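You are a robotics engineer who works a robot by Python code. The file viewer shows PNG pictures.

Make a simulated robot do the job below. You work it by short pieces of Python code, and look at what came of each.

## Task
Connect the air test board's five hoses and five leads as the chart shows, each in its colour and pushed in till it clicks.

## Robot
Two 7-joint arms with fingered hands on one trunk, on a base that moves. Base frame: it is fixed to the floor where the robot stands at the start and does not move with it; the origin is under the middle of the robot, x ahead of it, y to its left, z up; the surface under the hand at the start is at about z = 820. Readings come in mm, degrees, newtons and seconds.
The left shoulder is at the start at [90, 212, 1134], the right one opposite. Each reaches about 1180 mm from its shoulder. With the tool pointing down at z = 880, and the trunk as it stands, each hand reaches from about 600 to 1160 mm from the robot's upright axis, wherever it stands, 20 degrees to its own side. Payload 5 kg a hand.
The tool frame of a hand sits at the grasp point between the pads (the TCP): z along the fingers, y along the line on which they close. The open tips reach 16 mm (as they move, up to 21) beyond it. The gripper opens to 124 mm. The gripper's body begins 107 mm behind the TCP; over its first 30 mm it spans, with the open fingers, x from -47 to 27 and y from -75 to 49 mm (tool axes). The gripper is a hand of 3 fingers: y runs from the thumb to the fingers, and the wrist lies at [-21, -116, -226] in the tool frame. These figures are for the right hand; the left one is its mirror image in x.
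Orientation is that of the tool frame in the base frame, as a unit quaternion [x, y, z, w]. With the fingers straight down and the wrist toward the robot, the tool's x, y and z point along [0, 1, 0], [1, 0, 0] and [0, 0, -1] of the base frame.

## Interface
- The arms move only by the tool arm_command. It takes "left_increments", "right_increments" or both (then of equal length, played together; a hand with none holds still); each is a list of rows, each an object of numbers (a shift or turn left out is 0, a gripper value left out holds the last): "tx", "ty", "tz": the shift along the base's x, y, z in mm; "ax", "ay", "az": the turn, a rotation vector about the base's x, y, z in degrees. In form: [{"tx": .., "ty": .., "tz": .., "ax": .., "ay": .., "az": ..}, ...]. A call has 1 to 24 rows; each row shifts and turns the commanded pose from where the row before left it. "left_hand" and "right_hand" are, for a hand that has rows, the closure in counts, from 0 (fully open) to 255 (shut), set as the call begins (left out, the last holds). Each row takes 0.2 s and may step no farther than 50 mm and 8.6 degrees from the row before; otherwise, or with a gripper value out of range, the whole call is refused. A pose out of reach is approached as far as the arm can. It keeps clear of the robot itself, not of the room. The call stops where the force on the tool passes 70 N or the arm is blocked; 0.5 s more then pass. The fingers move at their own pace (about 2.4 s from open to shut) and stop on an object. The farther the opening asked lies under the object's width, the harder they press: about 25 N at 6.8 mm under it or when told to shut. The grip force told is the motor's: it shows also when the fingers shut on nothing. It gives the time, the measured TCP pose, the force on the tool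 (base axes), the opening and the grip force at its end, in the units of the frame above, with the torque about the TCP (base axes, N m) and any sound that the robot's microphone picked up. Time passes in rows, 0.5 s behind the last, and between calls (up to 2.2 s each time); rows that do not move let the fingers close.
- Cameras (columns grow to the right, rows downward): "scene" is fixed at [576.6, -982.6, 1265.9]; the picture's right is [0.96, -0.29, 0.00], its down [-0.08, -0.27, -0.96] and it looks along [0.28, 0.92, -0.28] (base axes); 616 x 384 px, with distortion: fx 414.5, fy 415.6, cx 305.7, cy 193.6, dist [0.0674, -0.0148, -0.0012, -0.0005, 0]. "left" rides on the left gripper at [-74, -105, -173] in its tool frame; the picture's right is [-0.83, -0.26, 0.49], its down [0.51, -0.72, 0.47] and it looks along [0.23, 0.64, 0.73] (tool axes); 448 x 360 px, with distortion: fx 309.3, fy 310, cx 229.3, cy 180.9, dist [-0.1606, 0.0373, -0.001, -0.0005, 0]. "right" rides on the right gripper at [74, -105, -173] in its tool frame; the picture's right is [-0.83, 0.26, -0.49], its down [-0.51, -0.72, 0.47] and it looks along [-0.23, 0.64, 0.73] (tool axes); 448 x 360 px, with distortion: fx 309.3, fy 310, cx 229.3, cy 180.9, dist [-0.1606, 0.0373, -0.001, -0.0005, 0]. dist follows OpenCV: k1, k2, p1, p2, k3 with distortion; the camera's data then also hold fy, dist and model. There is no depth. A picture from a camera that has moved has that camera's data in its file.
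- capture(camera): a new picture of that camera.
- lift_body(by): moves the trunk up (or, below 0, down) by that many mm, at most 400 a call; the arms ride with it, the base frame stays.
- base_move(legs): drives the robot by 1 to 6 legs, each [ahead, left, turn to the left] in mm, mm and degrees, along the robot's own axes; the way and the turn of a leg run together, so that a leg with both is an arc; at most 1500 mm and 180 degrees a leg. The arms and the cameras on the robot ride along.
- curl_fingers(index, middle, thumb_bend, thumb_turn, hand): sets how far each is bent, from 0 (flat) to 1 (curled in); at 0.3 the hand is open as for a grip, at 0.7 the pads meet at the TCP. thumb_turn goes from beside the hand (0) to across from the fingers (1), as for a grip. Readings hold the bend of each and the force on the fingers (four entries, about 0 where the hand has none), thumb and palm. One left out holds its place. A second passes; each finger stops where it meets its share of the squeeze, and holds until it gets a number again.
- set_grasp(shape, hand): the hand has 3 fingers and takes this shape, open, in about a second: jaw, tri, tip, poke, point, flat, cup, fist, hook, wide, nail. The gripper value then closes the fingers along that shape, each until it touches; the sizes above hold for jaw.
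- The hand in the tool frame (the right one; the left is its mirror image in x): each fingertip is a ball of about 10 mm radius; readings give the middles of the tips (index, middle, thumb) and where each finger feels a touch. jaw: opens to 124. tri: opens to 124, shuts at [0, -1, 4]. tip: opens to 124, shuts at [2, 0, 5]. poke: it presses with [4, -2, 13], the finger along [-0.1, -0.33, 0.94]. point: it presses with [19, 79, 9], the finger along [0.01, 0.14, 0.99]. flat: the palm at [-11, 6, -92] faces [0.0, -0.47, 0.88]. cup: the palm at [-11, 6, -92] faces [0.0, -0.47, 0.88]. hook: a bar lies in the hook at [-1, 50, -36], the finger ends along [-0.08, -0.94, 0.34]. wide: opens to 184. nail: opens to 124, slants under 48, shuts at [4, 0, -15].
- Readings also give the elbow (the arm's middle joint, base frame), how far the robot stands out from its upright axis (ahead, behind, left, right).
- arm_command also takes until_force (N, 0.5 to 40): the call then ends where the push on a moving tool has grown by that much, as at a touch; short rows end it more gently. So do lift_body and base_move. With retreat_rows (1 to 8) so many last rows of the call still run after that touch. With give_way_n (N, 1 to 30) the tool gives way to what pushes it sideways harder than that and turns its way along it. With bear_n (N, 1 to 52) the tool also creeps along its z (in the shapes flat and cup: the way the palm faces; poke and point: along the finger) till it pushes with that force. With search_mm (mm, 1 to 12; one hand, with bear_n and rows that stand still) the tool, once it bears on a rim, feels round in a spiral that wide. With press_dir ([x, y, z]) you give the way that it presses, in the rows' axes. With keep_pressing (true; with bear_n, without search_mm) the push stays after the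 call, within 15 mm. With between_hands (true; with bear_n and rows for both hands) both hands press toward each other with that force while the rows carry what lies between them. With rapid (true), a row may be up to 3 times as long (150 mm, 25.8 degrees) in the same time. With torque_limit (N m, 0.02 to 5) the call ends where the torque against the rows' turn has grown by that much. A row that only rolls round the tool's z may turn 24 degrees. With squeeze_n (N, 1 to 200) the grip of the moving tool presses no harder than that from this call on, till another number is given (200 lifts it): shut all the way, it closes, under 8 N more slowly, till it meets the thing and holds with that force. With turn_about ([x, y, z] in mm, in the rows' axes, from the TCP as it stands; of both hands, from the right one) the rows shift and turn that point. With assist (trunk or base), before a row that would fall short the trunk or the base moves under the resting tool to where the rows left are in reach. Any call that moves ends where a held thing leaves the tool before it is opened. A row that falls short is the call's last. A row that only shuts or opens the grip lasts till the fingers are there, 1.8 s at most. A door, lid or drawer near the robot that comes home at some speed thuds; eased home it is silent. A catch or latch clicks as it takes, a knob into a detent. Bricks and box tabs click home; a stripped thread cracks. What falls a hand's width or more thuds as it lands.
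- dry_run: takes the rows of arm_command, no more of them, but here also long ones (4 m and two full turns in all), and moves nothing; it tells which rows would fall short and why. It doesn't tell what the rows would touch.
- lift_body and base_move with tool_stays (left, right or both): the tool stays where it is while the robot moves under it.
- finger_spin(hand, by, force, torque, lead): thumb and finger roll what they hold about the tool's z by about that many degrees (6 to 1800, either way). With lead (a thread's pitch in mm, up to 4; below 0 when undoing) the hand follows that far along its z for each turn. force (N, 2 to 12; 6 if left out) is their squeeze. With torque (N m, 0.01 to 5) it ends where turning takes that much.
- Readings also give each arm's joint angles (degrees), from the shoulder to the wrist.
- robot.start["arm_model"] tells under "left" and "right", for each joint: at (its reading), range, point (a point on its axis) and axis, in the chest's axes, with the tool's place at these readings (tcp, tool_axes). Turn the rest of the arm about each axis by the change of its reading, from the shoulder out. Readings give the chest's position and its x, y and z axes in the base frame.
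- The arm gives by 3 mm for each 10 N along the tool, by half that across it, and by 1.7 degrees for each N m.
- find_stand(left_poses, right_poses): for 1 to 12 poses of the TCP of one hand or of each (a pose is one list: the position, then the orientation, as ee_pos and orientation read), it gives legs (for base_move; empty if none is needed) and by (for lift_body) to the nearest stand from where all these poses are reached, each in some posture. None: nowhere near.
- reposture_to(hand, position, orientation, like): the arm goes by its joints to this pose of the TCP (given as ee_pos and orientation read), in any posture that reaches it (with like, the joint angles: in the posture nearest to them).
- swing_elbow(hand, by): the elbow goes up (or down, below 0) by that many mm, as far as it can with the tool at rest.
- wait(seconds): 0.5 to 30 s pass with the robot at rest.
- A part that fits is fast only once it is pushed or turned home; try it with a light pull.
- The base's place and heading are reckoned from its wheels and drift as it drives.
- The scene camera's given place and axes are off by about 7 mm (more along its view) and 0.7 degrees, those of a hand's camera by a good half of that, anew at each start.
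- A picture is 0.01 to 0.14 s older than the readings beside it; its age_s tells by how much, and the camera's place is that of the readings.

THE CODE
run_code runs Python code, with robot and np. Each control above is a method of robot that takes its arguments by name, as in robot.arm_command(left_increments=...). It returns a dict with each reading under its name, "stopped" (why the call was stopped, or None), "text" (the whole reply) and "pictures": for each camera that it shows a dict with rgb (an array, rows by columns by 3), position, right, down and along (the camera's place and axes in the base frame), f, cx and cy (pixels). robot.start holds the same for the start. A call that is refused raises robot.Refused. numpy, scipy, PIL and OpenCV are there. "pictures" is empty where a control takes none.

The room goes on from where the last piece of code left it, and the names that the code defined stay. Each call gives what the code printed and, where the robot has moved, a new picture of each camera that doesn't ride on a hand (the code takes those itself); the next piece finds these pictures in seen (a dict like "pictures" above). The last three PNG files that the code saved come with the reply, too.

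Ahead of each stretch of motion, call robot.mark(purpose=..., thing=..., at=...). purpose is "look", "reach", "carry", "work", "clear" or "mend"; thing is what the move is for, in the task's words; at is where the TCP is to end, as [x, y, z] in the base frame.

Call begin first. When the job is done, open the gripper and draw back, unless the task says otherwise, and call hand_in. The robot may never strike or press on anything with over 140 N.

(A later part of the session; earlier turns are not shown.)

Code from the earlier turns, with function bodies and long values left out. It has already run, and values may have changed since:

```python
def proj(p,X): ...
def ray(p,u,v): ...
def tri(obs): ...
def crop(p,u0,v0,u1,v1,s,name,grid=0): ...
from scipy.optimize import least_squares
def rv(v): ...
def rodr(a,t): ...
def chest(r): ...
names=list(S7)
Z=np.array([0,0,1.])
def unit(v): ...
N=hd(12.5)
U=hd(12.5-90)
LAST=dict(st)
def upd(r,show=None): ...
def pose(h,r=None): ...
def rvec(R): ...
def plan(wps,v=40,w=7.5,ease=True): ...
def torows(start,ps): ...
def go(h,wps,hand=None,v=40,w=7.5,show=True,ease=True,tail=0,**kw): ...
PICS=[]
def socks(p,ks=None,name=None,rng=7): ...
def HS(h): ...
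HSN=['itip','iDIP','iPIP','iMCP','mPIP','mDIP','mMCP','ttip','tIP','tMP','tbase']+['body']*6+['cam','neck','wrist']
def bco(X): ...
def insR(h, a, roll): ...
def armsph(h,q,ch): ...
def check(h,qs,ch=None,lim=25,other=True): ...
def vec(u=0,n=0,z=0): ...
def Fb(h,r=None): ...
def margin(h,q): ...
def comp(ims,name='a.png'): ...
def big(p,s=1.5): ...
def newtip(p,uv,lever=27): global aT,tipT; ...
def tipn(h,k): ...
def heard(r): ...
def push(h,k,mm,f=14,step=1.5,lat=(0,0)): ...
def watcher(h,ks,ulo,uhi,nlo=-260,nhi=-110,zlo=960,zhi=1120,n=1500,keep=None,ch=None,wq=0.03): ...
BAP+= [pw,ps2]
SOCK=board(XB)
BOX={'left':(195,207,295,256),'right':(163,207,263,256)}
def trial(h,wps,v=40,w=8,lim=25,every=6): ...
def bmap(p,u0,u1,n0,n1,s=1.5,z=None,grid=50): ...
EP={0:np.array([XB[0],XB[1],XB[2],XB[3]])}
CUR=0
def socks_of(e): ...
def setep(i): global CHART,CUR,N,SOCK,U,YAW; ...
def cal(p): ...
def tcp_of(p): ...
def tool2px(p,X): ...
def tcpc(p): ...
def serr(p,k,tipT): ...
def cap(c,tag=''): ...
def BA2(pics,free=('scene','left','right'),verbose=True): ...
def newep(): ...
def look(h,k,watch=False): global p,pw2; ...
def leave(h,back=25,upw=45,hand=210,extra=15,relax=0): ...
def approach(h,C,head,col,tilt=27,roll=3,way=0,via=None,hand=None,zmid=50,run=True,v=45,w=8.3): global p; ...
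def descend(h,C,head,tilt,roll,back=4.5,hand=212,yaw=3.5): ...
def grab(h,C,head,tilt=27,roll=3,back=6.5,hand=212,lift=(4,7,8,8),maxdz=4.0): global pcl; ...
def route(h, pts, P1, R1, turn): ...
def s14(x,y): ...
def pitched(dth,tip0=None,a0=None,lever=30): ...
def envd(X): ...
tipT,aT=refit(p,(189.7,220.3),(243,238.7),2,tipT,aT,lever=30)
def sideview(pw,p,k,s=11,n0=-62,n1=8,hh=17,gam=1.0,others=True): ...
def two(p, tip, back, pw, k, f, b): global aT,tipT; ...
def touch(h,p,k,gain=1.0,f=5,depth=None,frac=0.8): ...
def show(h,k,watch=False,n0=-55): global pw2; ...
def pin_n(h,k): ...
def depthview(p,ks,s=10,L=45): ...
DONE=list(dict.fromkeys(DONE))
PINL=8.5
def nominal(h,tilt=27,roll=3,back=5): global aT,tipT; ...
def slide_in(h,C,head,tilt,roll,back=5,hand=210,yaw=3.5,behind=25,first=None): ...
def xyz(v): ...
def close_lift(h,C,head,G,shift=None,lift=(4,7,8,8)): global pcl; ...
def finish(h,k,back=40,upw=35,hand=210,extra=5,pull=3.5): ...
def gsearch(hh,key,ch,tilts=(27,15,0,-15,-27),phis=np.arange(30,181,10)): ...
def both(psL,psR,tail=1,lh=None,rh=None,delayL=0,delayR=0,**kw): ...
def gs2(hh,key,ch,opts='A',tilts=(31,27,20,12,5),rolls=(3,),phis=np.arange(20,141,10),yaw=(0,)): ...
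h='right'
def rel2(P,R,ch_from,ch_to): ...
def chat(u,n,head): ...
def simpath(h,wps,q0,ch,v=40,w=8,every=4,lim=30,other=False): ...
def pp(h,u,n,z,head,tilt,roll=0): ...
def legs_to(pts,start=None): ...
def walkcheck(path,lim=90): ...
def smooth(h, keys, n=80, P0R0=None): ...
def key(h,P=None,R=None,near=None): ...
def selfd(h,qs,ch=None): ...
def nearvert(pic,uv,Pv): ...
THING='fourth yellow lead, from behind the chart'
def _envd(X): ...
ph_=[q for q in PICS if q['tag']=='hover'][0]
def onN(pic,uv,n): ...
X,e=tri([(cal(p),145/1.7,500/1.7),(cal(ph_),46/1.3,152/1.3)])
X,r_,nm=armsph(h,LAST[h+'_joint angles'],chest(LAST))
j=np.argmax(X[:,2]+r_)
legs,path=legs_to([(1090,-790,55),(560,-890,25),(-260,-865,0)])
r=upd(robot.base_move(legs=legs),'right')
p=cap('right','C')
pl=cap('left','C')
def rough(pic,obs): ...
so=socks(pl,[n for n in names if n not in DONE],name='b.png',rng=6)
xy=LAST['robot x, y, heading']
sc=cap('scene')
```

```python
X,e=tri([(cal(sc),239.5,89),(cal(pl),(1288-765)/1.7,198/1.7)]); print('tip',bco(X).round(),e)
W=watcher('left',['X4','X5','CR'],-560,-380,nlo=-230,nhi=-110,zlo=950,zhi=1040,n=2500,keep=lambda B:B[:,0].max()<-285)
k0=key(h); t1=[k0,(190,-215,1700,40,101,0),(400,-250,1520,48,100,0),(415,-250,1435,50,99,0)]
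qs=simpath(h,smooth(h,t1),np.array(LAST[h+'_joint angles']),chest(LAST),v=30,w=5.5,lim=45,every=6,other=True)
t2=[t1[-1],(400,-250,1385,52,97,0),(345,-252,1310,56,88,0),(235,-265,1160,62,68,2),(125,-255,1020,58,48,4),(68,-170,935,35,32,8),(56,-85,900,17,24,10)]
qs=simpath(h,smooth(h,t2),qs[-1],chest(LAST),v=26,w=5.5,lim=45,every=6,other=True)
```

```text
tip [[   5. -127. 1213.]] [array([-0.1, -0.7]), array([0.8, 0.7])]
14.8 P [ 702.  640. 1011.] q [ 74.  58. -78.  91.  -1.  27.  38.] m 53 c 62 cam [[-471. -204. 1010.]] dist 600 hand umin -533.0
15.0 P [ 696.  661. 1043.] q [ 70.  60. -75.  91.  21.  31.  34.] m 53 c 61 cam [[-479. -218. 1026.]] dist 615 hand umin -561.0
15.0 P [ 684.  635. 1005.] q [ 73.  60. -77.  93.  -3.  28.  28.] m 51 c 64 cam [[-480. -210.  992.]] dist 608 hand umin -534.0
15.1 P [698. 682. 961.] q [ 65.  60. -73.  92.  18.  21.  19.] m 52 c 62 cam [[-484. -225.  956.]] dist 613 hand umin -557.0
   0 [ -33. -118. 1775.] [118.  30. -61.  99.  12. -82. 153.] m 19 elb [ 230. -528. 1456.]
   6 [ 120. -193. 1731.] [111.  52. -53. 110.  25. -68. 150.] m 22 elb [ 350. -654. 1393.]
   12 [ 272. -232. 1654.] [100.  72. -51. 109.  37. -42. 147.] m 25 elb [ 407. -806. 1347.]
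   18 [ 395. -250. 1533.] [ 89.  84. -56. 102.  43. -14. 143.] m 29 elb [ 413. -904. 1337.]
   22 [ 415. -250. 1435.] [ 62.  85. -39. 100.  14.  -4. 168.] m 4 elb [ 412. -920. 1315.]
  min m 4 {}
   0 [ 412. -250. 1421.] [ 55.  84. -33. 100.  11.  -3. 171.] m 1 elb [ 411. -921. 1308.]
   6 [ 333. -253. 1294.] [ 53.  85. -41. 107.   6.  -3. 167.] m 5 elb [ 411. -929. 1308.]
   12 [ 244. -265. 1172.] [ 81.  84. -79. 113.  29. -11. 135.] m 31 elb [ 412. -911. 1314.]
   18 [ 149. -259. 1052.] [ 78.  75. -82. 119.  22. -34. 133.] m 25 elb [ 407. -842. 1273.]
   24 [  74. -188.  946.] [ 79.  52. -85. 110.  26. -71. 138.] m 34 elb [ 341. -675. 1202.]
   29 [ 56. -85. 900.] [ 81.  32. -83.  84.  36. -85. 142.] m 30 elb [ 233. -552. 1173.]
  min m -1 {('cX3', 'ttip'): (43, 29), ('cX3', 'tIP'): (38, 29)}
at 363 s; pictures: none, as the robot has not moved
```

```python
t1=[k0,(180,-215,1700,30,99,0),(370,-245,1530,27,97,0),(385,-245,1435,27,96,0)]
psR=plan([pose(h)]+smooth(h,t1),30,5.5); qs=simpath(h,smooth(h,t1),np.array(LAST[h+'_joint angles']),chest(LAST),v=30,w=5.5,lim=45,every=6,other=True)
t2=[t1[-1],(375,-247,1385,29,93,0),(325,-252,1310,33,85,0),(225,-265,1160,42,66,2),(125,-255,1020,46,47,4),(68,-170,935,32,32,8),(56,-85,900,17,24,10)]
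qs=simpath(h,smooth(h,t2),qs[-1],chest(LAST),v=26,w=5.5,lim=45,every=6,other=True)
psL,qsL,wv=trial('left',[(W[2][1],W[2][2])],v=20,w=4,every=4,lim=50)
```

```text
0 [ -33. -118. 1774.] [119.  30. -61.  99.  12. -82. 153.] m 19 elb [ 229. -527. 1458.]
   6 [ 120. -196. 1729.] [112.  50. -55. 111.  21. -77. 151.] m 21 elb [ 341. -641. 1403.]
   12 [ 272. -232. 1645.] [102.  68. -53. 113.  25. -61. 152.] m 20 elb [ 401. -779. 1352.]
   18 [ 376. -245. 1507.] [ 88.  81. -56. 113.  13. -45. 166.] m 6 elb [ 414. -880. 1329.]
   21 [ 385. -245. 1435.] [ 81.  83. -58. 113.   3. -43. 176.] m -4 elb [ 413. -898. 1322.]
  min m -4 {}
   0 [ 383. -245. 1421.] [ 80.  83. -59. 114.   2. -42. 177.] m -5 elb [ 413. -901. 1322.]
   6 [ 314. -253. 1294.] [ 75.  84. -64. 120.   1. -41. 173.] m -1 elb [ 412. -911. 1315.]
   12 [ 233. -265. 1171.] [ 73.  81. -70. 124.   9. -43. 158.] m 14 elb [ 412. -893. 1296.]
   18 [ 146. -259. 1050.] [ 72.  71. -76. 123.  15. -54. 143.] m 21 elb [ 400. -822. 1247.]
   24 [  73. -187.  946.] [ 75.  50. -80. 109.  25. -76. 139.] m 33 elb [ 331. -672. 1179.]
   29 [ 56. -85. 900.] [ 79.  31. -79.  84.  33. -87. 140.] m 28 elb [ 229. -557. 1156.]
  min m -7 {('cX3', 'ttip'): (43, 29), ('cX3', 'tIP'): (38, 29)}
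0 [ 540.  729. 1164.] [ 69.  87. -68. 118.  19.  20.  43.] m 26 elb [ -16. 1097. 1316.] wr [ 377.  916. 1219.]
4 [ 586.  699. 1113.] [ 69.  78. -71. 112.  11.  22.  39.] m 32 elb [  45. 1084. 1271.] wr [ 431.  891. 1173.]
8 [ 633.  669. 1062.] [ 71.  69. -73. 104.   3.  24.  35.] m 40 elb [ 102. 1061. 1234.] wr [ 485.  866. 1128.]
12 [ 679.  639. 1011.] [ 72.  60. -76.  94.  -4.  28.  30.] m 50 elb [ 157. 1029. 1201.] wr [ 539.  838. 1083.]
13 [ 684.  635. 1005.] [ 72.  59. -76.  93.  -4.  28.  29.] m 51 elb [ 163. 1025. 1197.] wr [ 545.  835. 1079.]
rows 14 min margin 26 {}
at 363 s; pictures: none, as the robot has not moved
```

```python
for ro in(-10,10):
    t1=[k0,(180,-215,1700,34,92,ro*.6),(370,-245,1530,36,84,ro),(385,-245,1435,36,82,ro)]
    qs=simpath(h,smooth(h,t1),np.array(LAST[h+'_joint angles']),chest(LAST),v=30,w=5.5,lim=45,every=10,other=True)
    t2=[t1[-1],(375,-247,1385,37,80,ro),(325,-252,1310,40,74,ro*.8),(225,-265,1160,45,60,ro*.3),(125,-255,1020,46,45,4),(68,-170,935,32,31,8),(56,-85,900,17,24,10)]
    qs=simpath(h,smooth(h,t2),qs[-1],chest(LAST),v=26,w=5.5,lim=45,every=8,other=True)
```

```text
0 [ -33. -118. 1774.] [119.  30. -61.  99.  12. -82. 152.] m 20 elb [ 230. -528. 1458.]
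   10 [ 223. -224. 1677.] [109.  65. -55. 111.  34. -61. 137.] m 33 elb [ 393. -753. 1377.]
   20 [ 385. -245. 1448.] [ 90.  85. -62. 110.  24. -32. 144.] m 28 elb [ 413. -912. 1338.]
   21 [ 385. -245. 1435.] [ 88.  85. -62. 110.  21. -31. 146.] m 26 elb [ 413. -914. 1337.]
  min m 20 {}
   0 [ 383. -245. 1421.] [ 87.  85. -63. 110.  19. -31. 148.] m 24 elb [ 413. -917. 1336.]
   8 [ 287. -258. 1252.] [ 79.  85. -69. 120.  13. -37. 150.] m 22 elb [ 412. -915. 1320.]
   16 [ 174. -262. 1089.] [ 75.  75. -76. 124.  16. -51. 142.] m 20 elb [ 406. -845. 1270.]
   24 [  73. -187.  946.] [ 77.  50. -81. 109.  26. -77. 138.] m 34 elb [ 330. -667. 1185.]
   29 [ 56. -85. 900.] [ 79.  31. -80.  84.  34. -86. 140.] m 29 elb [ 230. -556. 1160.]
  min m 19 {('cX3', 'ttip'): (43, 29), ('cX3', 'tIP'): (38, 29)}
   0 [ -33. -118. 1775.] [119.  30. -61.  98.  13. -82. 152.] m 20 elb [ 229. -527. 1458.]
   10 [ 223. -224. 1677.] [108.  62. -50. 110.  42. -70. 142.] m 30 elb [ 386. -730. 1377.]
   20 [ 385. -245. 1448.] [ 88.  83. -55. 108.  49. -41. 137.] m 35 elb [ 414. -900. 1336.]
   21 [ 385. -245. 1435.] [ 87.  84. -55. 109.  48. -39. 138.] m 34 elb [ 413. -904. 1335.]
  min m 20 {}
   0 [ 383. -245. 1421.] [ 86.  84. -56. 109.  47. -38. 139.] m 33 elb [ 413. -908. 1335.]
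   8 [ 283. -259. 1246.] [ 76.  85. -64. 119.  31. -37. 143.] m 25 elb [ 412. -913. 1318.]
   16 [ 166. -262. 1077.] [ 70.  73. -71. 124.  20. -52. 139.] m 20 elb [ 404. -840. 1255.]
   24 [  68. -168.  934.] [ 73.  45. -76. 105.  26. -81. 136.] m 34 elb [ 308. -650. 1158.]
   28 [ 56. -85. 900.] [ 76.  31. -75.  84.  31. -88. 138.] m 27 elb [ 225. -562. 1141.]
  min m 20 {('cX3', 'ttip'): (43, 28), ('cX3', 'tIP'): (38, 28)}
at 363 s; pictures: none, as the robot has not moved
```

```python
THING='fourth yellow lead to HUB X4'
t1=[k0,(180,-215,1700,34,93,0),(370,-245,1530,36,86,0),(385,-245,1440,36,84,0)]
psR=plan([pose(h)]+smooth(h,t1),28,5.5)
robot.mark(purpose='carry',thing=THING,at=list(map(float,SOCK['X4']-20*N)))
r=both(psL,psR,tail=2)
p=cap('right','hover'); pl=cap('left','w'); sc=cap('scene'); comp([big(p,1.3),big(pl,1.7)])
```

```text
t 369.7 stop None P [682.8, 633.3, 1005.1] F [0.0, -0.6, 0.4] M [-0.02, -0.01, 0.0] open 22.7 grip 0.1
   q [70.8, 59.6, -75.1, 93.6, -4.8, 28.0, 29.7] elb [161.2, 1023.6, 1195.5] tips [[-4.6, 22.0, -14.6], [13.0, -4.8, -56.6], [-2.6, -22.3, -16.2]] ff [0.1, 0.0, 0.0, 0.0, 0.0, 0.1]
    ["left joints allow a turn about the tool's z of: [200.0, -230.0]", "right joints allow a turn about the tool's z of: [110.0, -30.0]"]
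t 369.7 stop None P [724.8, -64.2, 1433.9] F [0.5, 0.9, -0.2] M [-0.03, -0.03, -0.04] open 7.1 grip 11.0
   q [83.4, 84.5, -54.8, 109.8, 33.0, -34.1, 144.0] elb [76.0, -272.0, 1335.3] tips [[6.1, 11.9, -15.0], [-13.2, -2.7, -71.2], [3.3, -16.0, -17.5]] ff [9.9, 0.0, 0.1, 0.0, 9.3, 0.0]
    ["left joints allow a turn about the tool's z of: [200.0, -230.0]", "right joints allow a turn about the tool's z of: [110.0, -30.0]"]
at 371 s; pictures: scene, a.png
```

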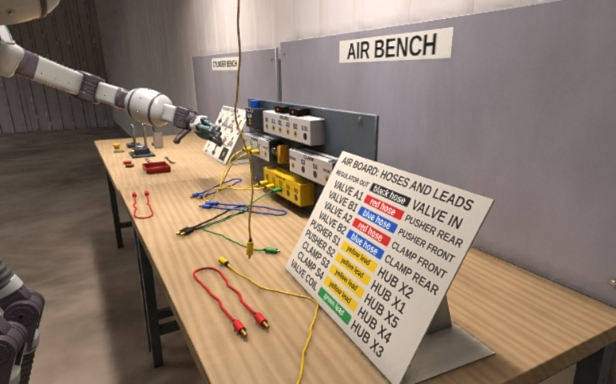

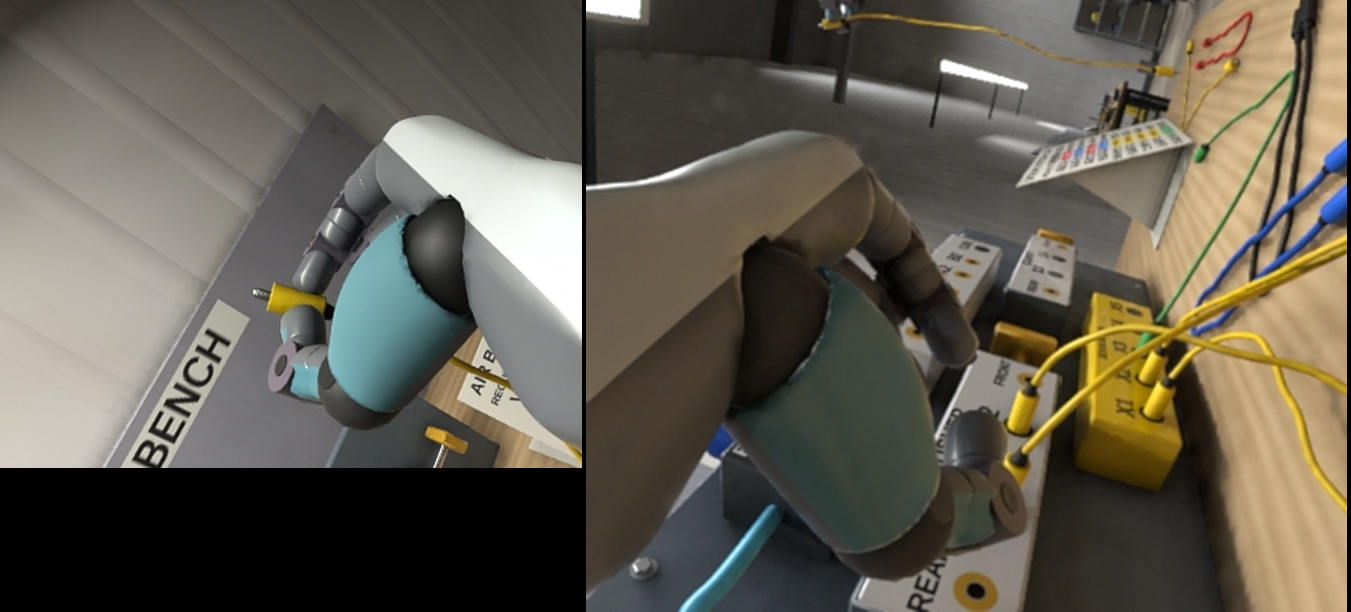

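```python
X,e=tri([(cal(sc),250.3,259),(cal(pl),(1177-586)/1.7,73/1.7)]); print('tip',bco(X).round(),e)
comp([crop(pl,290,150,400,260,7,'tmp.jpg',10),crop(p,*BOX[h],7,'tmp.jpg',10)]); print(proj(cal(pl),[SOCK[k_]-t*N for k_ in('X4','X5','CR') for t in(0,20)]).round(1).tolist(), tool2px(p,tipT))
```

```text
tip [[ 454. -289.  881.]] [array([ 0.3, -0.2]), array([ 0.2, -0.2])]
[[324.5, 193.6], [328.3, 183.9], [322.5, 182.5], [326.0, 173.4], [273.6, 170.5], [276.5, 161.1]] [[194.54608555 224.15728521]]
at 371 s; pictures: a.png
```

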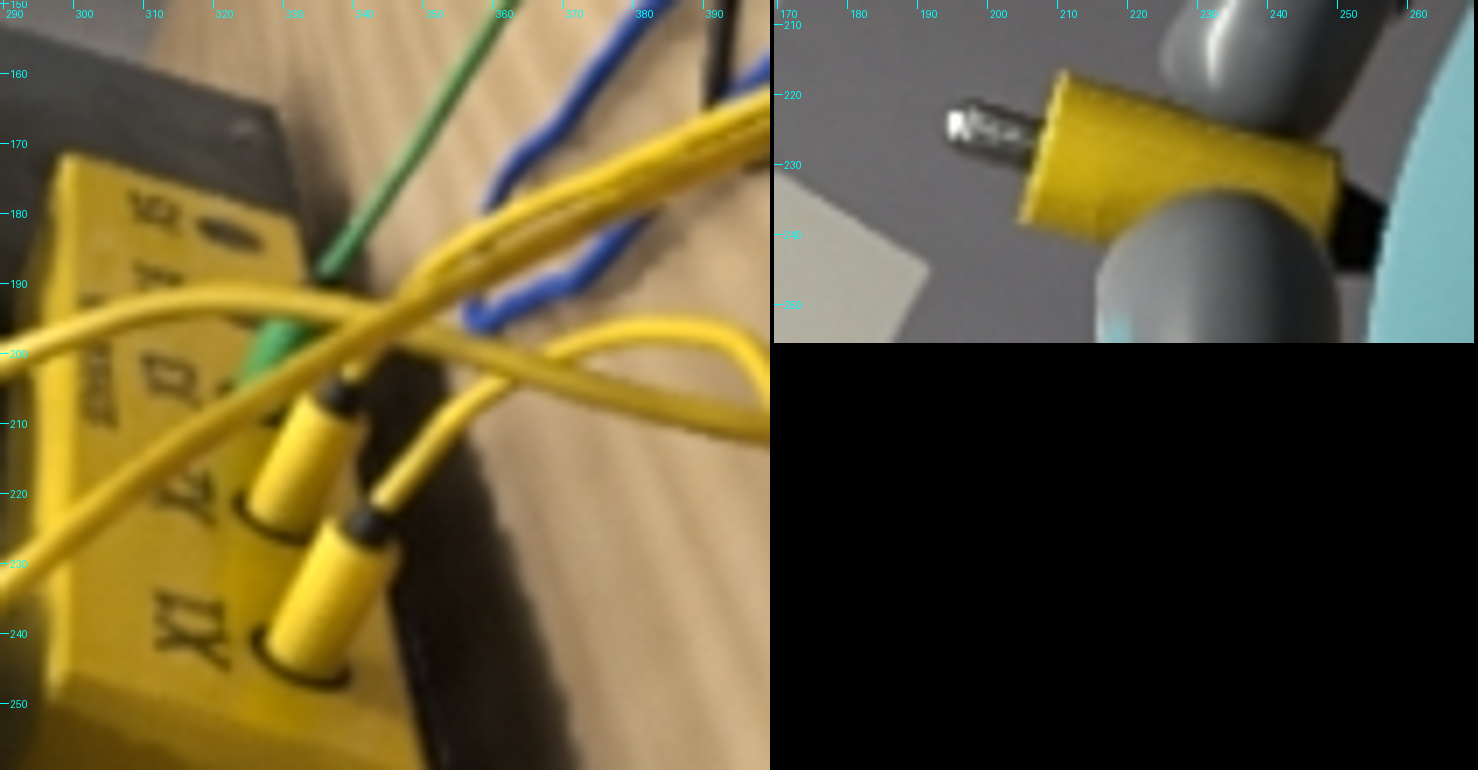

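```python
k='X4'; HN=float(np.degrees(np.arctan2(N[1],N[0])))
newtip(p,(194,224.3)); aT=unit(np.array([0.93,-0.12,0.34])); tipT=np.array([30.3,-5.5,-3.5]); newtip(p,(194,224.3)); print(tipT,aT)
aN=unit(np.array([np.cos(np.radians(29)),aT[1]*.7,np.sin(np.radians(29))])); R=insR(h,aN,10); P=SOCK[k]-19*N-R@tipT; kf=key(h,P,R,near=HN); print(kf)
k0=key(h)
t2=[k0,(362,-205,1388,37,82,0),(312,-212,1312,40,75,0),(215,-240,1160,45,61,1),(122,-245,1020,46,47,4),(70,-170,938,33,35,8),(56,-90,897,kf[3]+2,kf[4],kf[5]),kf]
qs=simpath(h,smooth(h,t2),np.array(LAST[h+'_joint angles']),chest(LAST),v=24,w=5.5,lim=25,every=9,other=True)
if min(margin(h,q) for q in qs)>8:
    r=go(h,smooth(h,t2),v=24,w=5.5,tail=2); pw2=pl; pw2['dd']=np.zeros(6); look(h,k,True)
    sc=cap('scene'); comp([bmap(sc,-100,700,-480,40,s=1.1)],'b.png')
```

```text
[30.36403734 -5.66940642 -3.38357327] [ 0.93059581 -0.12604503  0.34366276]
(np.float64(55.6), np.float64(-48.3), np.float64(880.0), np.float64(10.1), np.float64(28.1), np.float64(10.0))
   0 [ 382. -234. 1430.] [ 83.  83. -55. 109.  32. -34. 145.] m 27 elb [ 413. -900. 1328.]
   9 [ 277. -222. 1258.] [ 75.  80. -61. 117.  23. -39. 144.] m 27 elb [ 412. -877. 1299.]
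   18 [ 162. -244. 1081.] [ 69.  72. -69. 122.  18. -52. 140.] m 22 elb [ 400. -827. 1245.]
   27 [  66. -157.  929.] [ 72.  44. -75. 104.  24. -80. 139.] m 33 elb [ 301. -647. 1146.]
   33 [ 56. -48. 880.] [ 75.  25. -73.  75.  26. -87. 144.] m 28 elb [ 187. -541. 1123.]
  min m 22 {('pX3', 'tIP'): (12, 33), ('cX3', 'tIP'): (9, 33)}
t 378.3 stop None P [660.3, 213.9, 971.9] F [-0.1, 0.2, -0.4] M [-0.03, 0.0, 0.02] open 7.0 grip 11.3
   q [72.4, 60.4, -77.7, 118.1, 19.7, -64.3, 137.9] elb [227.1, -188.7, 1201.1] tips [[6.1, 11.9, -15.0], [-13.2, -2.7, -71.2], [2.6, -14.5, -15.7]] ff [10.6, 0.0, 0.0, 0.1, 9.9, 0.0]
    ["right joints allow a turn about the tool's z of: [90.0, -360.0]"]
t 380.9 stop None P [818.8, 298.0, 866.8] F [-0.1, 0.0, -0.4] M [0.04, -0.02, -0.03] open 5.6 grip 11.1
   q [77.1, 26.0, -77.3, 75.2, 28.6, -85.9, 145.9] elb [379.2, 39.3, 1139.2] tips [[6.1, 11.9, -15.0], [-13.2, -2.2, -71.1], [4.1, -15.4, -16.0]] ff [12.1, 0.0, 0.0, 0.1, 11.3, 0.0]
    ["right joints allow a turn about the tool's z of: [100.0, -360.0]"]
socks ['CR', 'X4', 'X5'] [ 1.2 -0.7 -0.6  0.   0.  -0.1]
err u,n,z [  2.1 -21.2   1.3] axis [-0.02  0.99  0.15] tip px [[194.  224.3]]
at 381 s; pictures: scene, a.png, b.png
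```

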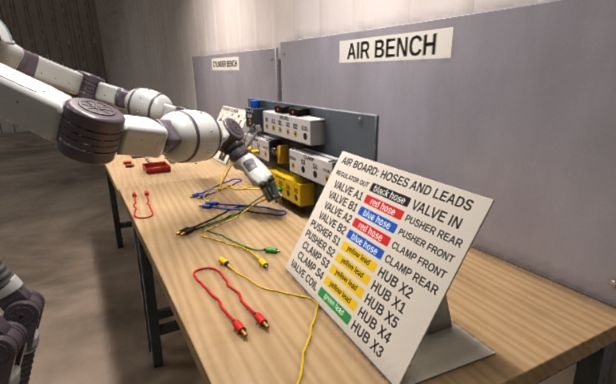

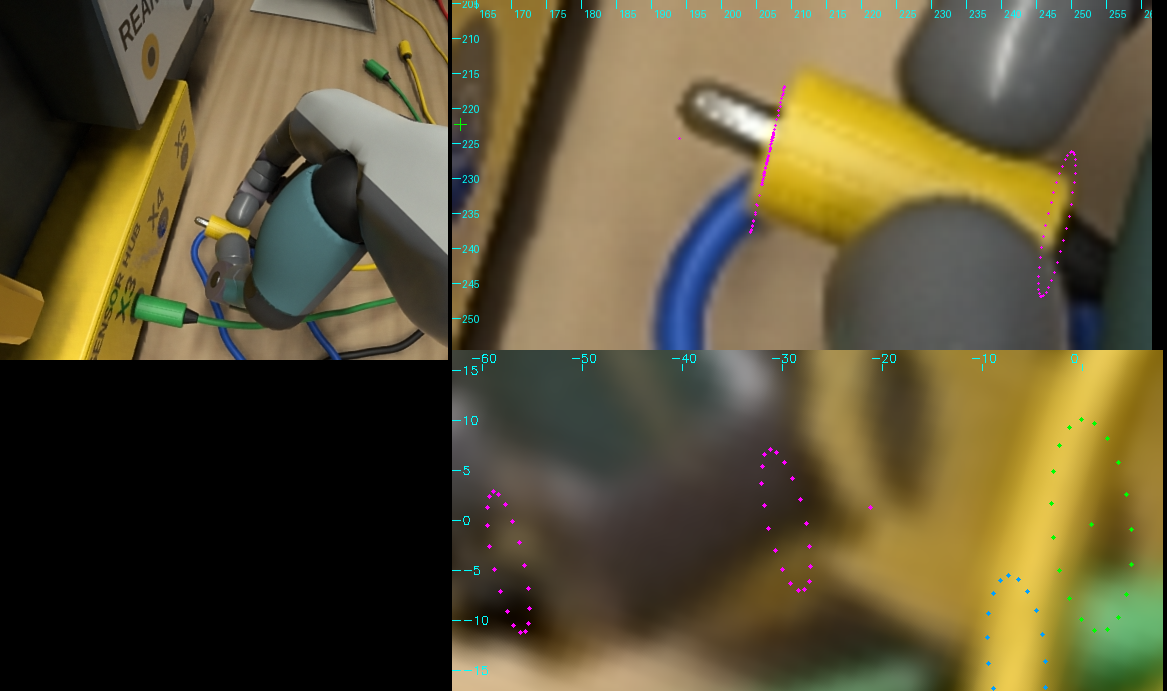

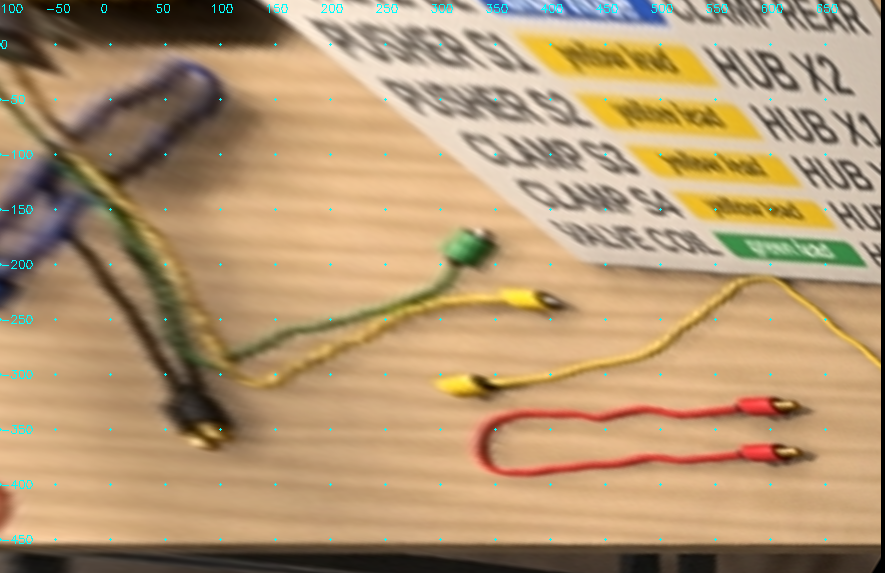

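```python
newtip(p,(194,218.7)); print(tipT.round(1),aT.round(3),serr(p,k,tipT).round(1))
comp([crop(pw2,305,150,360,205,14,'tmp.jpg',5),np.vstack([sideview(pw2,p,k,s=10,n0=-70,hh=20,gam=0.8),sideview(cap('scene'),p,k,s=10,n0=-70,hh=20,gam=.7)])])
P,R=tcpc(p); print(proj(cal(pw2),[P+R@tipT,P+R@(tipT-8.5*aT),P+R@(tipT-40*aT)]).round(1))
```

```text
[32.2 -2.8 -4.7] [ 0.96  -0.015  0.28 ] [  5.4 -20.5   2.9]
[[326.5 182.4]
 [329.1 178.8]
 [338.7 164.9]]
at 381 s; pictures: a.png
```

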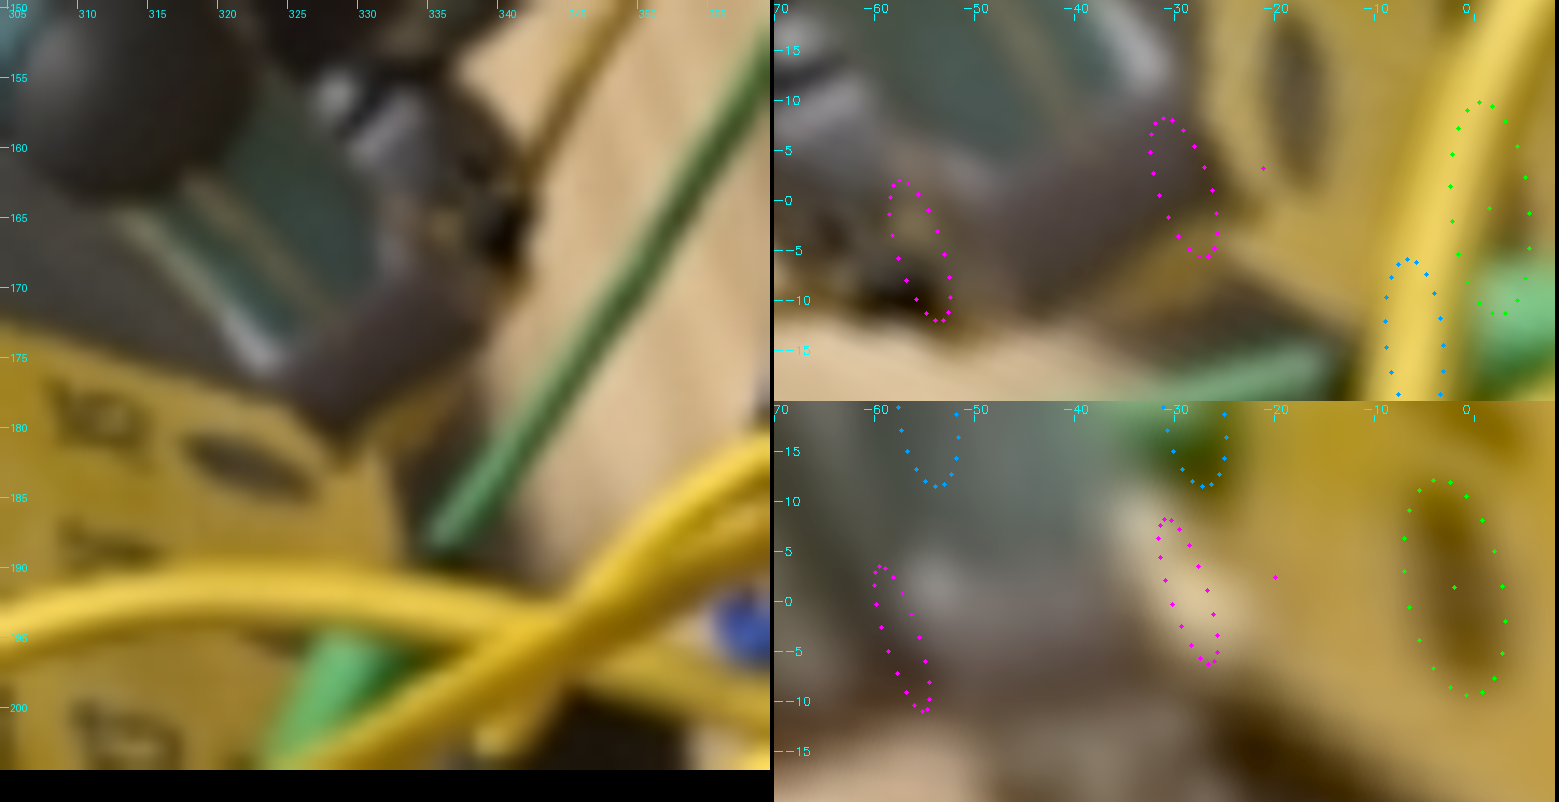

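```python
two(p,(194,218.7),(255,241),pw2,k,(-22,-0.6),(-57,-8))
def camclear(h,k,Rh,depth=2):
    piv=tipT-27*aT; P2=SOCK[k]+(PINL-27+depth)*N-Rh@piv; X,r_=HS(h); Xw=P2+X@Rh.T; return bco(Xw[HSN.index('cam')])[0].round()
print(camclear(h,k,pose(h)[1]))
```

```text
tipT [31.3 -0.6 -1.2] aT [ 0.952 -0.003  0.307] axis [0.114 0.978 0.174] err [  7.  -19.7  -1. ]
[ -19.  -27. 1075.]
at 381 s; pictures: none, as the robot has not moved
```

```python
def touch2(h,p,k,yf=1.0,pitch=0,f=4,depth=4.5,off=(0,0),stand=3.):
    e=serr(p,k,tipT)-np.array([off[0],0,off[1]]); P,R=tcp_of(p); a=(tcpc(p)[1]@aT)@np.c_[U,N,Z]
    w=np.radians(rvec(rodr(U,np.radians(-pitch))@rodr(Z,np.arctan2(a[0],a[1])*yf)))
    robot.mark(purpose='work',thing=THING,at=list(map(float,P+(PINL-e[1])*N)))
    n1=-e[1]-stand; m=max(2,int(np.ceil(max(n1/4.5,np.degrees(np.linalg.norm(w))/2.5)))); T0=P+R@tipT; D=-e[0]*U+n1*N-e[2]*Z
    ps=[(T0+D*t-rv(w*t)@R@tipT,rv(w*t)@R) for t in np.arange(1,m+1)/m]
    rows=torows((P,R),ps)+[vec(0,1.5,0)]*int((stand+depth)/1.5+.5)
    r=upd(robot.arm_command(**{h+'_increments':rows[:24]},until_force=f)); print('touch',r['stopped'] and r['stopped'][:20],tipn(h,k),Fb(h),'grip',r[h+'_grip_force'],heard(r)); return r
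r=touch2(h,p,k,1.0,3)
look(h,k,True); print(camclear(h,k,pose(h)[1]))
```

```text
touch stopped in row 9 (ri [-1.5  3.2 -0.4] [ 0.5 -3.6 -0.7] grip 22.1 []
socks ['CR', 'X4', 'X5'] [ 0.6 -1.3  0.5 -0.1 -0.  -0. ]
err u,n,z [ 0.6  2.5 -0.3] axis [0.   0.99 0.12] tip px [[194.  218.7]]
[ -16.  -25. 1076.]
at 384 s; pictures: scene, a.png
```

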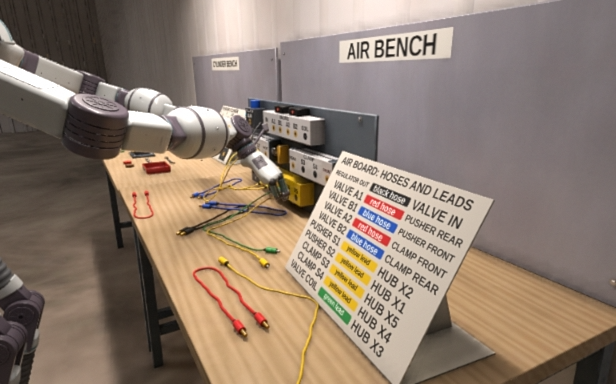

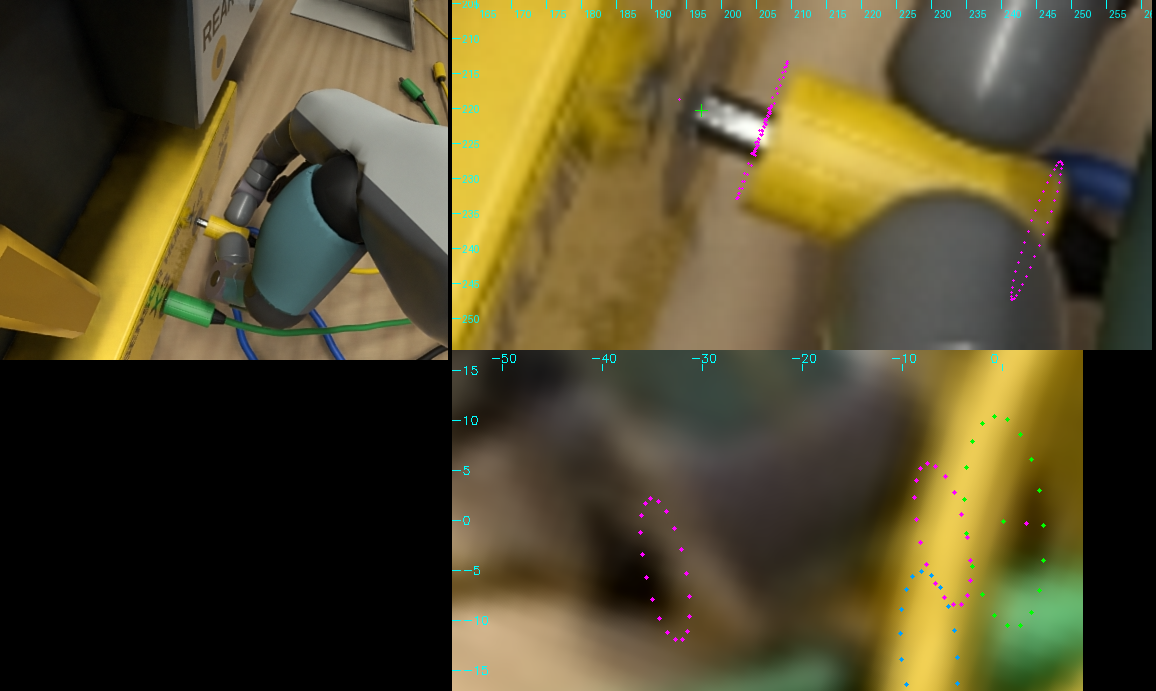

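```python
r=upd(robot.arm_command(**{h+'_increments':[vec(0,0.8,1.1)]*3})); print(r['stopped'],tipn(h,k),Fb(h),r[h+'_grip_force'],heard(r))
r=push(h,k,9,f=13,lat=(0,0.8))
look(h,k,True)
```

```text
None [1.1 3.  0.5] [ 5.3 -6.5 -3.1] 24.7 []
push None [ 1.1 12.   3. ] [  2.9 -12.5   0.3] grip 24.7 []
socks ['CR', 'X5'] [ 1.8 -0.9 -1.3  0.   0.  -0. ]
err u,n,z [ 1.6 10.7  4.5] axis [0.   0.99 0.12] tip px [[194.  218.7]]
at 386 s; pictures: scene, a.png
```

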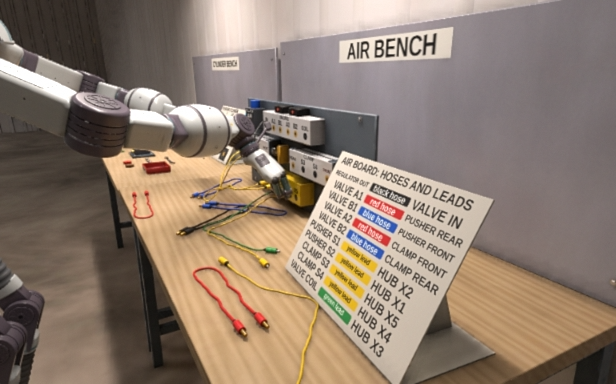

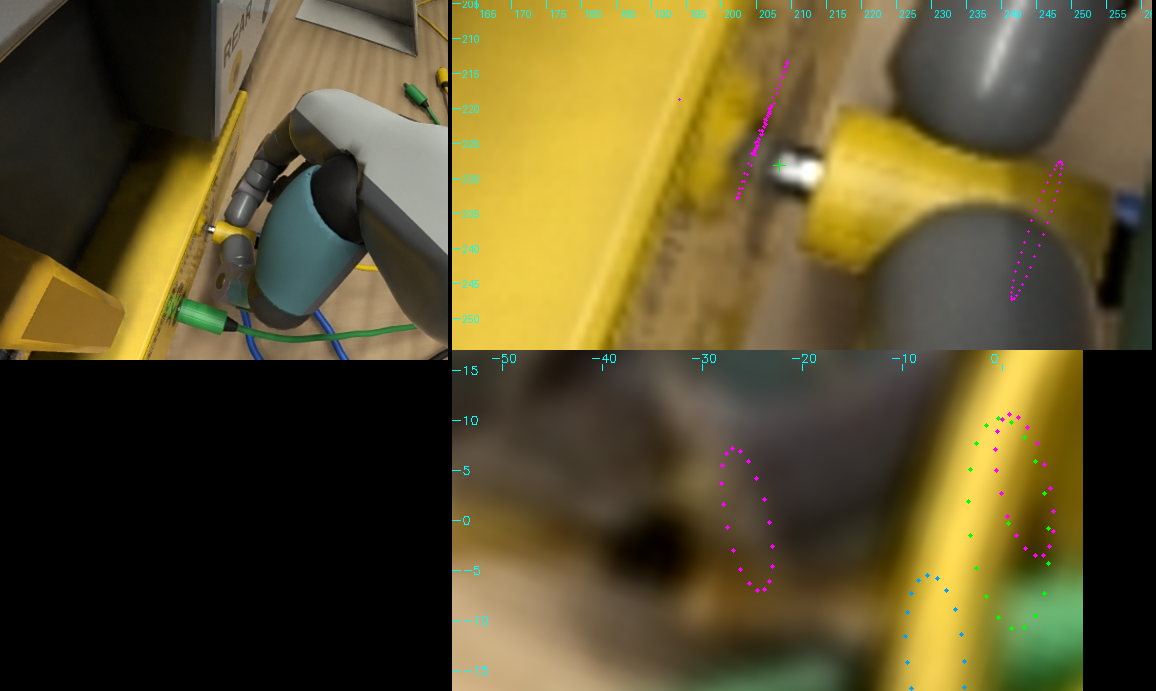

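```python
print(LAST['right_finger forces'],LAST['right_touch'])
r=upd(robot.arm_command(**{h+'_increments':[vec(-1.0,-1.5,0.8)]*3+[{'tx':0.}]*2})); print(r['stopped'],tipn(h,k),Fb(h),r[h+'_grip_force'],heard(r))
look(h,k,True)
```

```text
[28.2, 0.0, 0.1, 0.0, 24.4, 0.0] [[2.4, 6.7, -5.9], None, [1.0, -7.1, -8.0]]
None [-0.5 12.4  4.4] [ 6.8 -3.3 -1.5] 24.9 []
socks ['CR', 'X5'] [ 1.  -0.9 -0.2 -0.  -0.  -0. ]
err u,n,z [ 0.3 10.1  5.9] axis [0.01 0.99 0.12] tip px [[194.  218.7]]
at 387 s; pictures: scene, a.png
```

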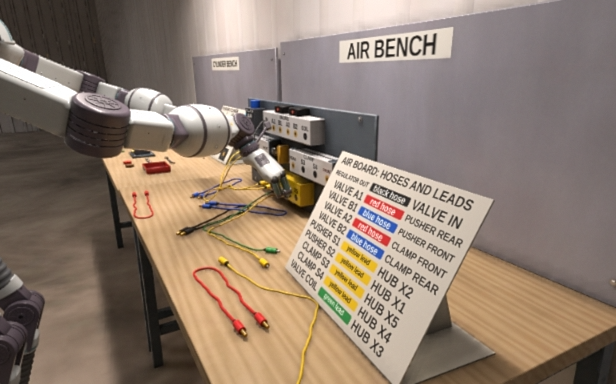

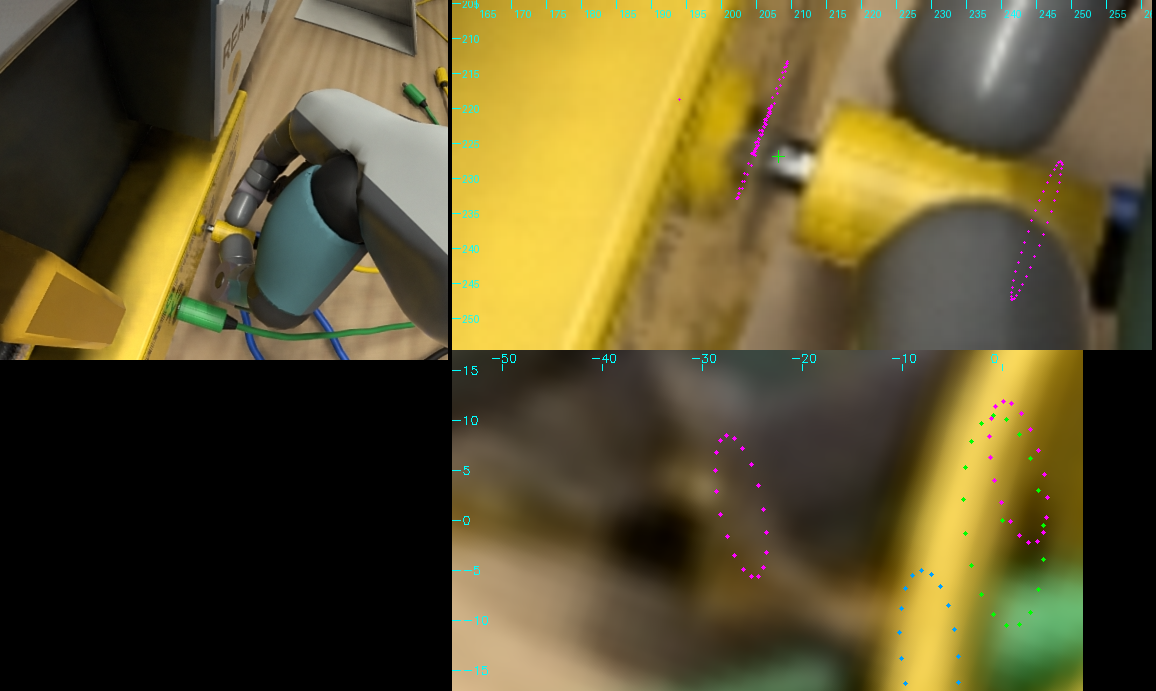

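```python
def axis_own(p,uv1,uv2,slope=0):
    c=cal(p); nrm=unit(np.cross(ray(c,*uv1),ray(c,*uv2)))@np.c_[U,N,Z]; return np.degrees(np.arctan(-(nrm[1]+nrm[2]*np.tan(np.radians(slope)))/nrm[0]))
print([axis_own(p,(207,227.2),(256,239),s_).round(1) for s_ in(0,3,6)], 'green',axis_own(p,(178,306.5),(228,324)))
print(LAST['right_finger forces'],LAST['right_touch'],LAST['right_moment'], check(h,[LAST[h+'_joint angles']],lim=15))
comp([depthview(p,['X4','X3'],L=50),crop(p,160,250,290,350,6,'tmp.jpg',10)])
```

```text
[np.float64(-3.8), np.float64(-5.0), np.float64(-6.1)] green 0.6689579726350398
[28.9, 0.0, 0.1, 0.0, 20.9, 0.0] [[5.0, 7.5, -6.9], None, [-1.8, -7.2, -8.4]] [0.08, 0.03, -0.16] {('board', 'itip'): (7, 0), ('board', 'iDIP'): (8, 0), ('board', 'iPIP'): (14, 0), ('board', 'ttip'): (10, 0), ('board', 'tIP'): (13, 0), ('board', 'cam'): (3, 0), ('pX3', 'tIP'): (9, 0), ('cX3', 'tIP'): (13, 0)}
at 387 s; pictures: a.png
```

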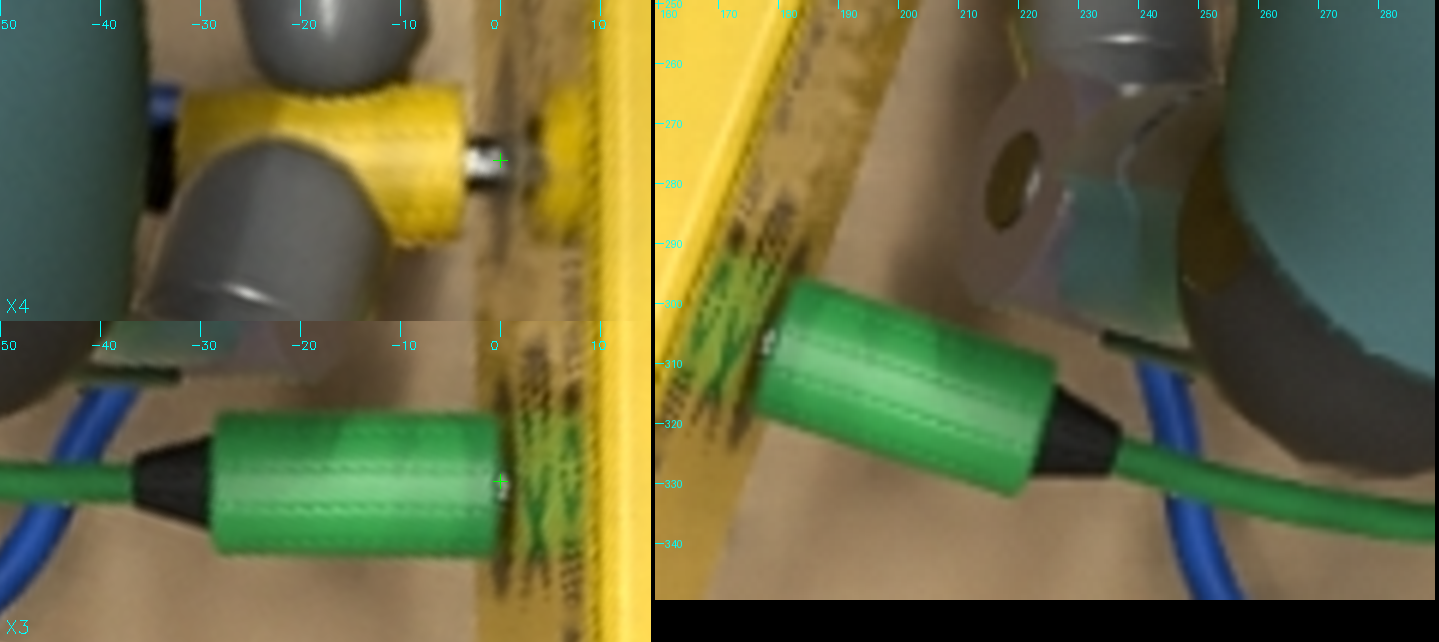

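```python
r=upd(robot.arm_command(**{h+'_increments':[vec(1.5,0,-0.2)]*3+[{'tx':0.}]*2})); print(r['stopped'],tipn(h,k),Fb(h),r[h+'_grip_force'],heard(r))
F=Fb(h)
if abs(F[0])<2.5:
    r=push(h,k,7.5,f=14,lat=(F[0]/1.5,F[2]/2))
p=cap(h,'X4'); comp([depthview(p,['X4','X3'],L=50),big(p,1.5)])
```

```text
None [ 0.1 11.9  5. ] [ 2.1 -2.7 -0.9] 24.2 []
push stopped in row 6 (ri [ 2.  13.1  6. ] [-1.2 -3.5  1.8] grip 25.1 []
at 390 s; pictures: scene, a.png
```

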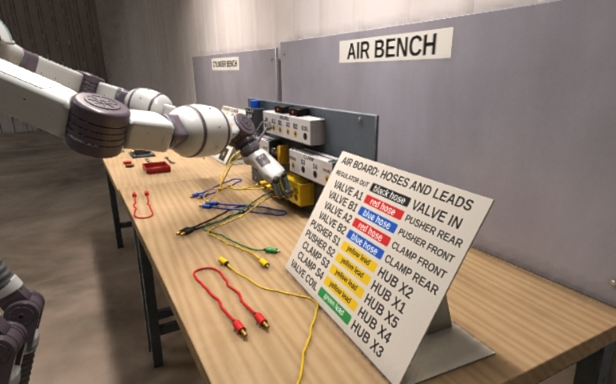

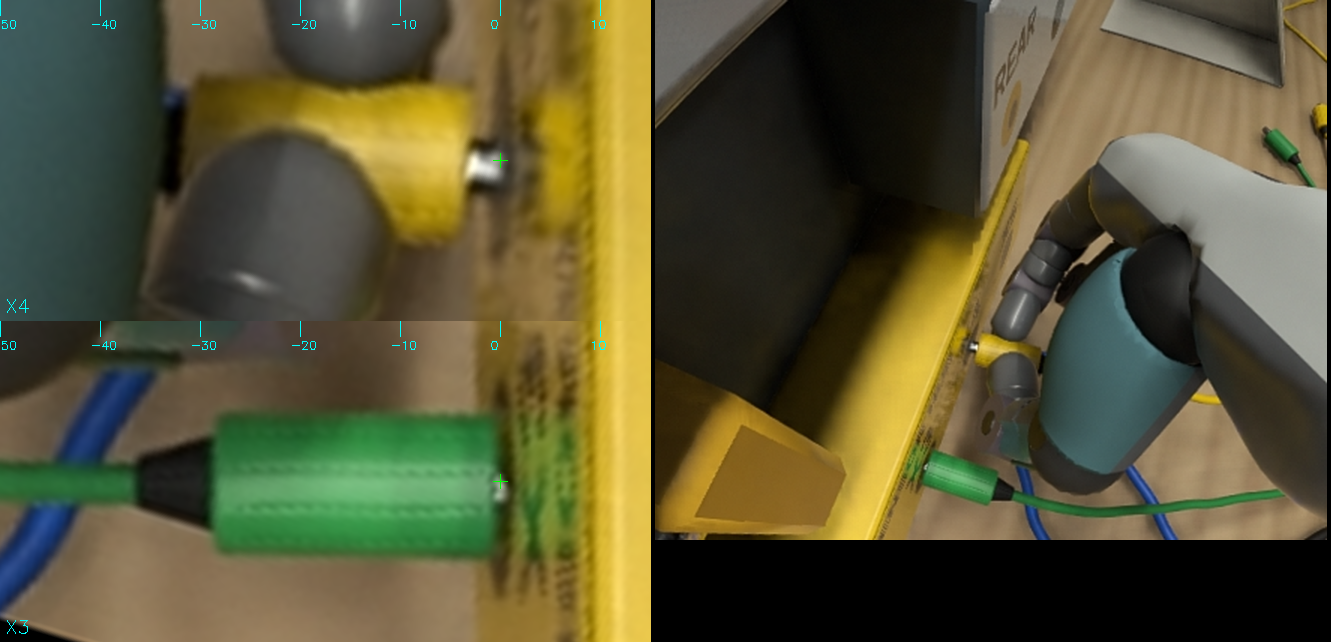

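```python
def Mb(h): return (np.array(LAST[h+'_moment'])@np.c_[U,N,Z]).round(2)
r=upd(robot.arm_command(**{h+'_increments':[vec(-0.2,1.5,0.2)]*4+[{'tx':0.}]})); print(r['stopped'],tipn(h,k),Fb(h),Mb(h),r[h+'_grip_force'],heard(r))
if not heard(r) and abs(Mb(h)[0])<0.5:
    r=upd(robot.arm_command(**{h+'_increments':[vec(0,1.5,0)]*2+[{'tx':0.}]})); print(r['stopped'],tipn(h,k),Fb(h),Mb(h),r[h+'_grip_force'],heard(r))
p=cap(h,'X4'); comp([depthview(p,['X4','X3'],L=50),big(p,1.5)])
```

```text
None [ 1.4 16.5  4.2] [ -1.7 -11.5   1.4] [ 0.13  0.01 -0.02] 25.0 ['heard: snap']
at 391 s; pictures: scene, a.png
```

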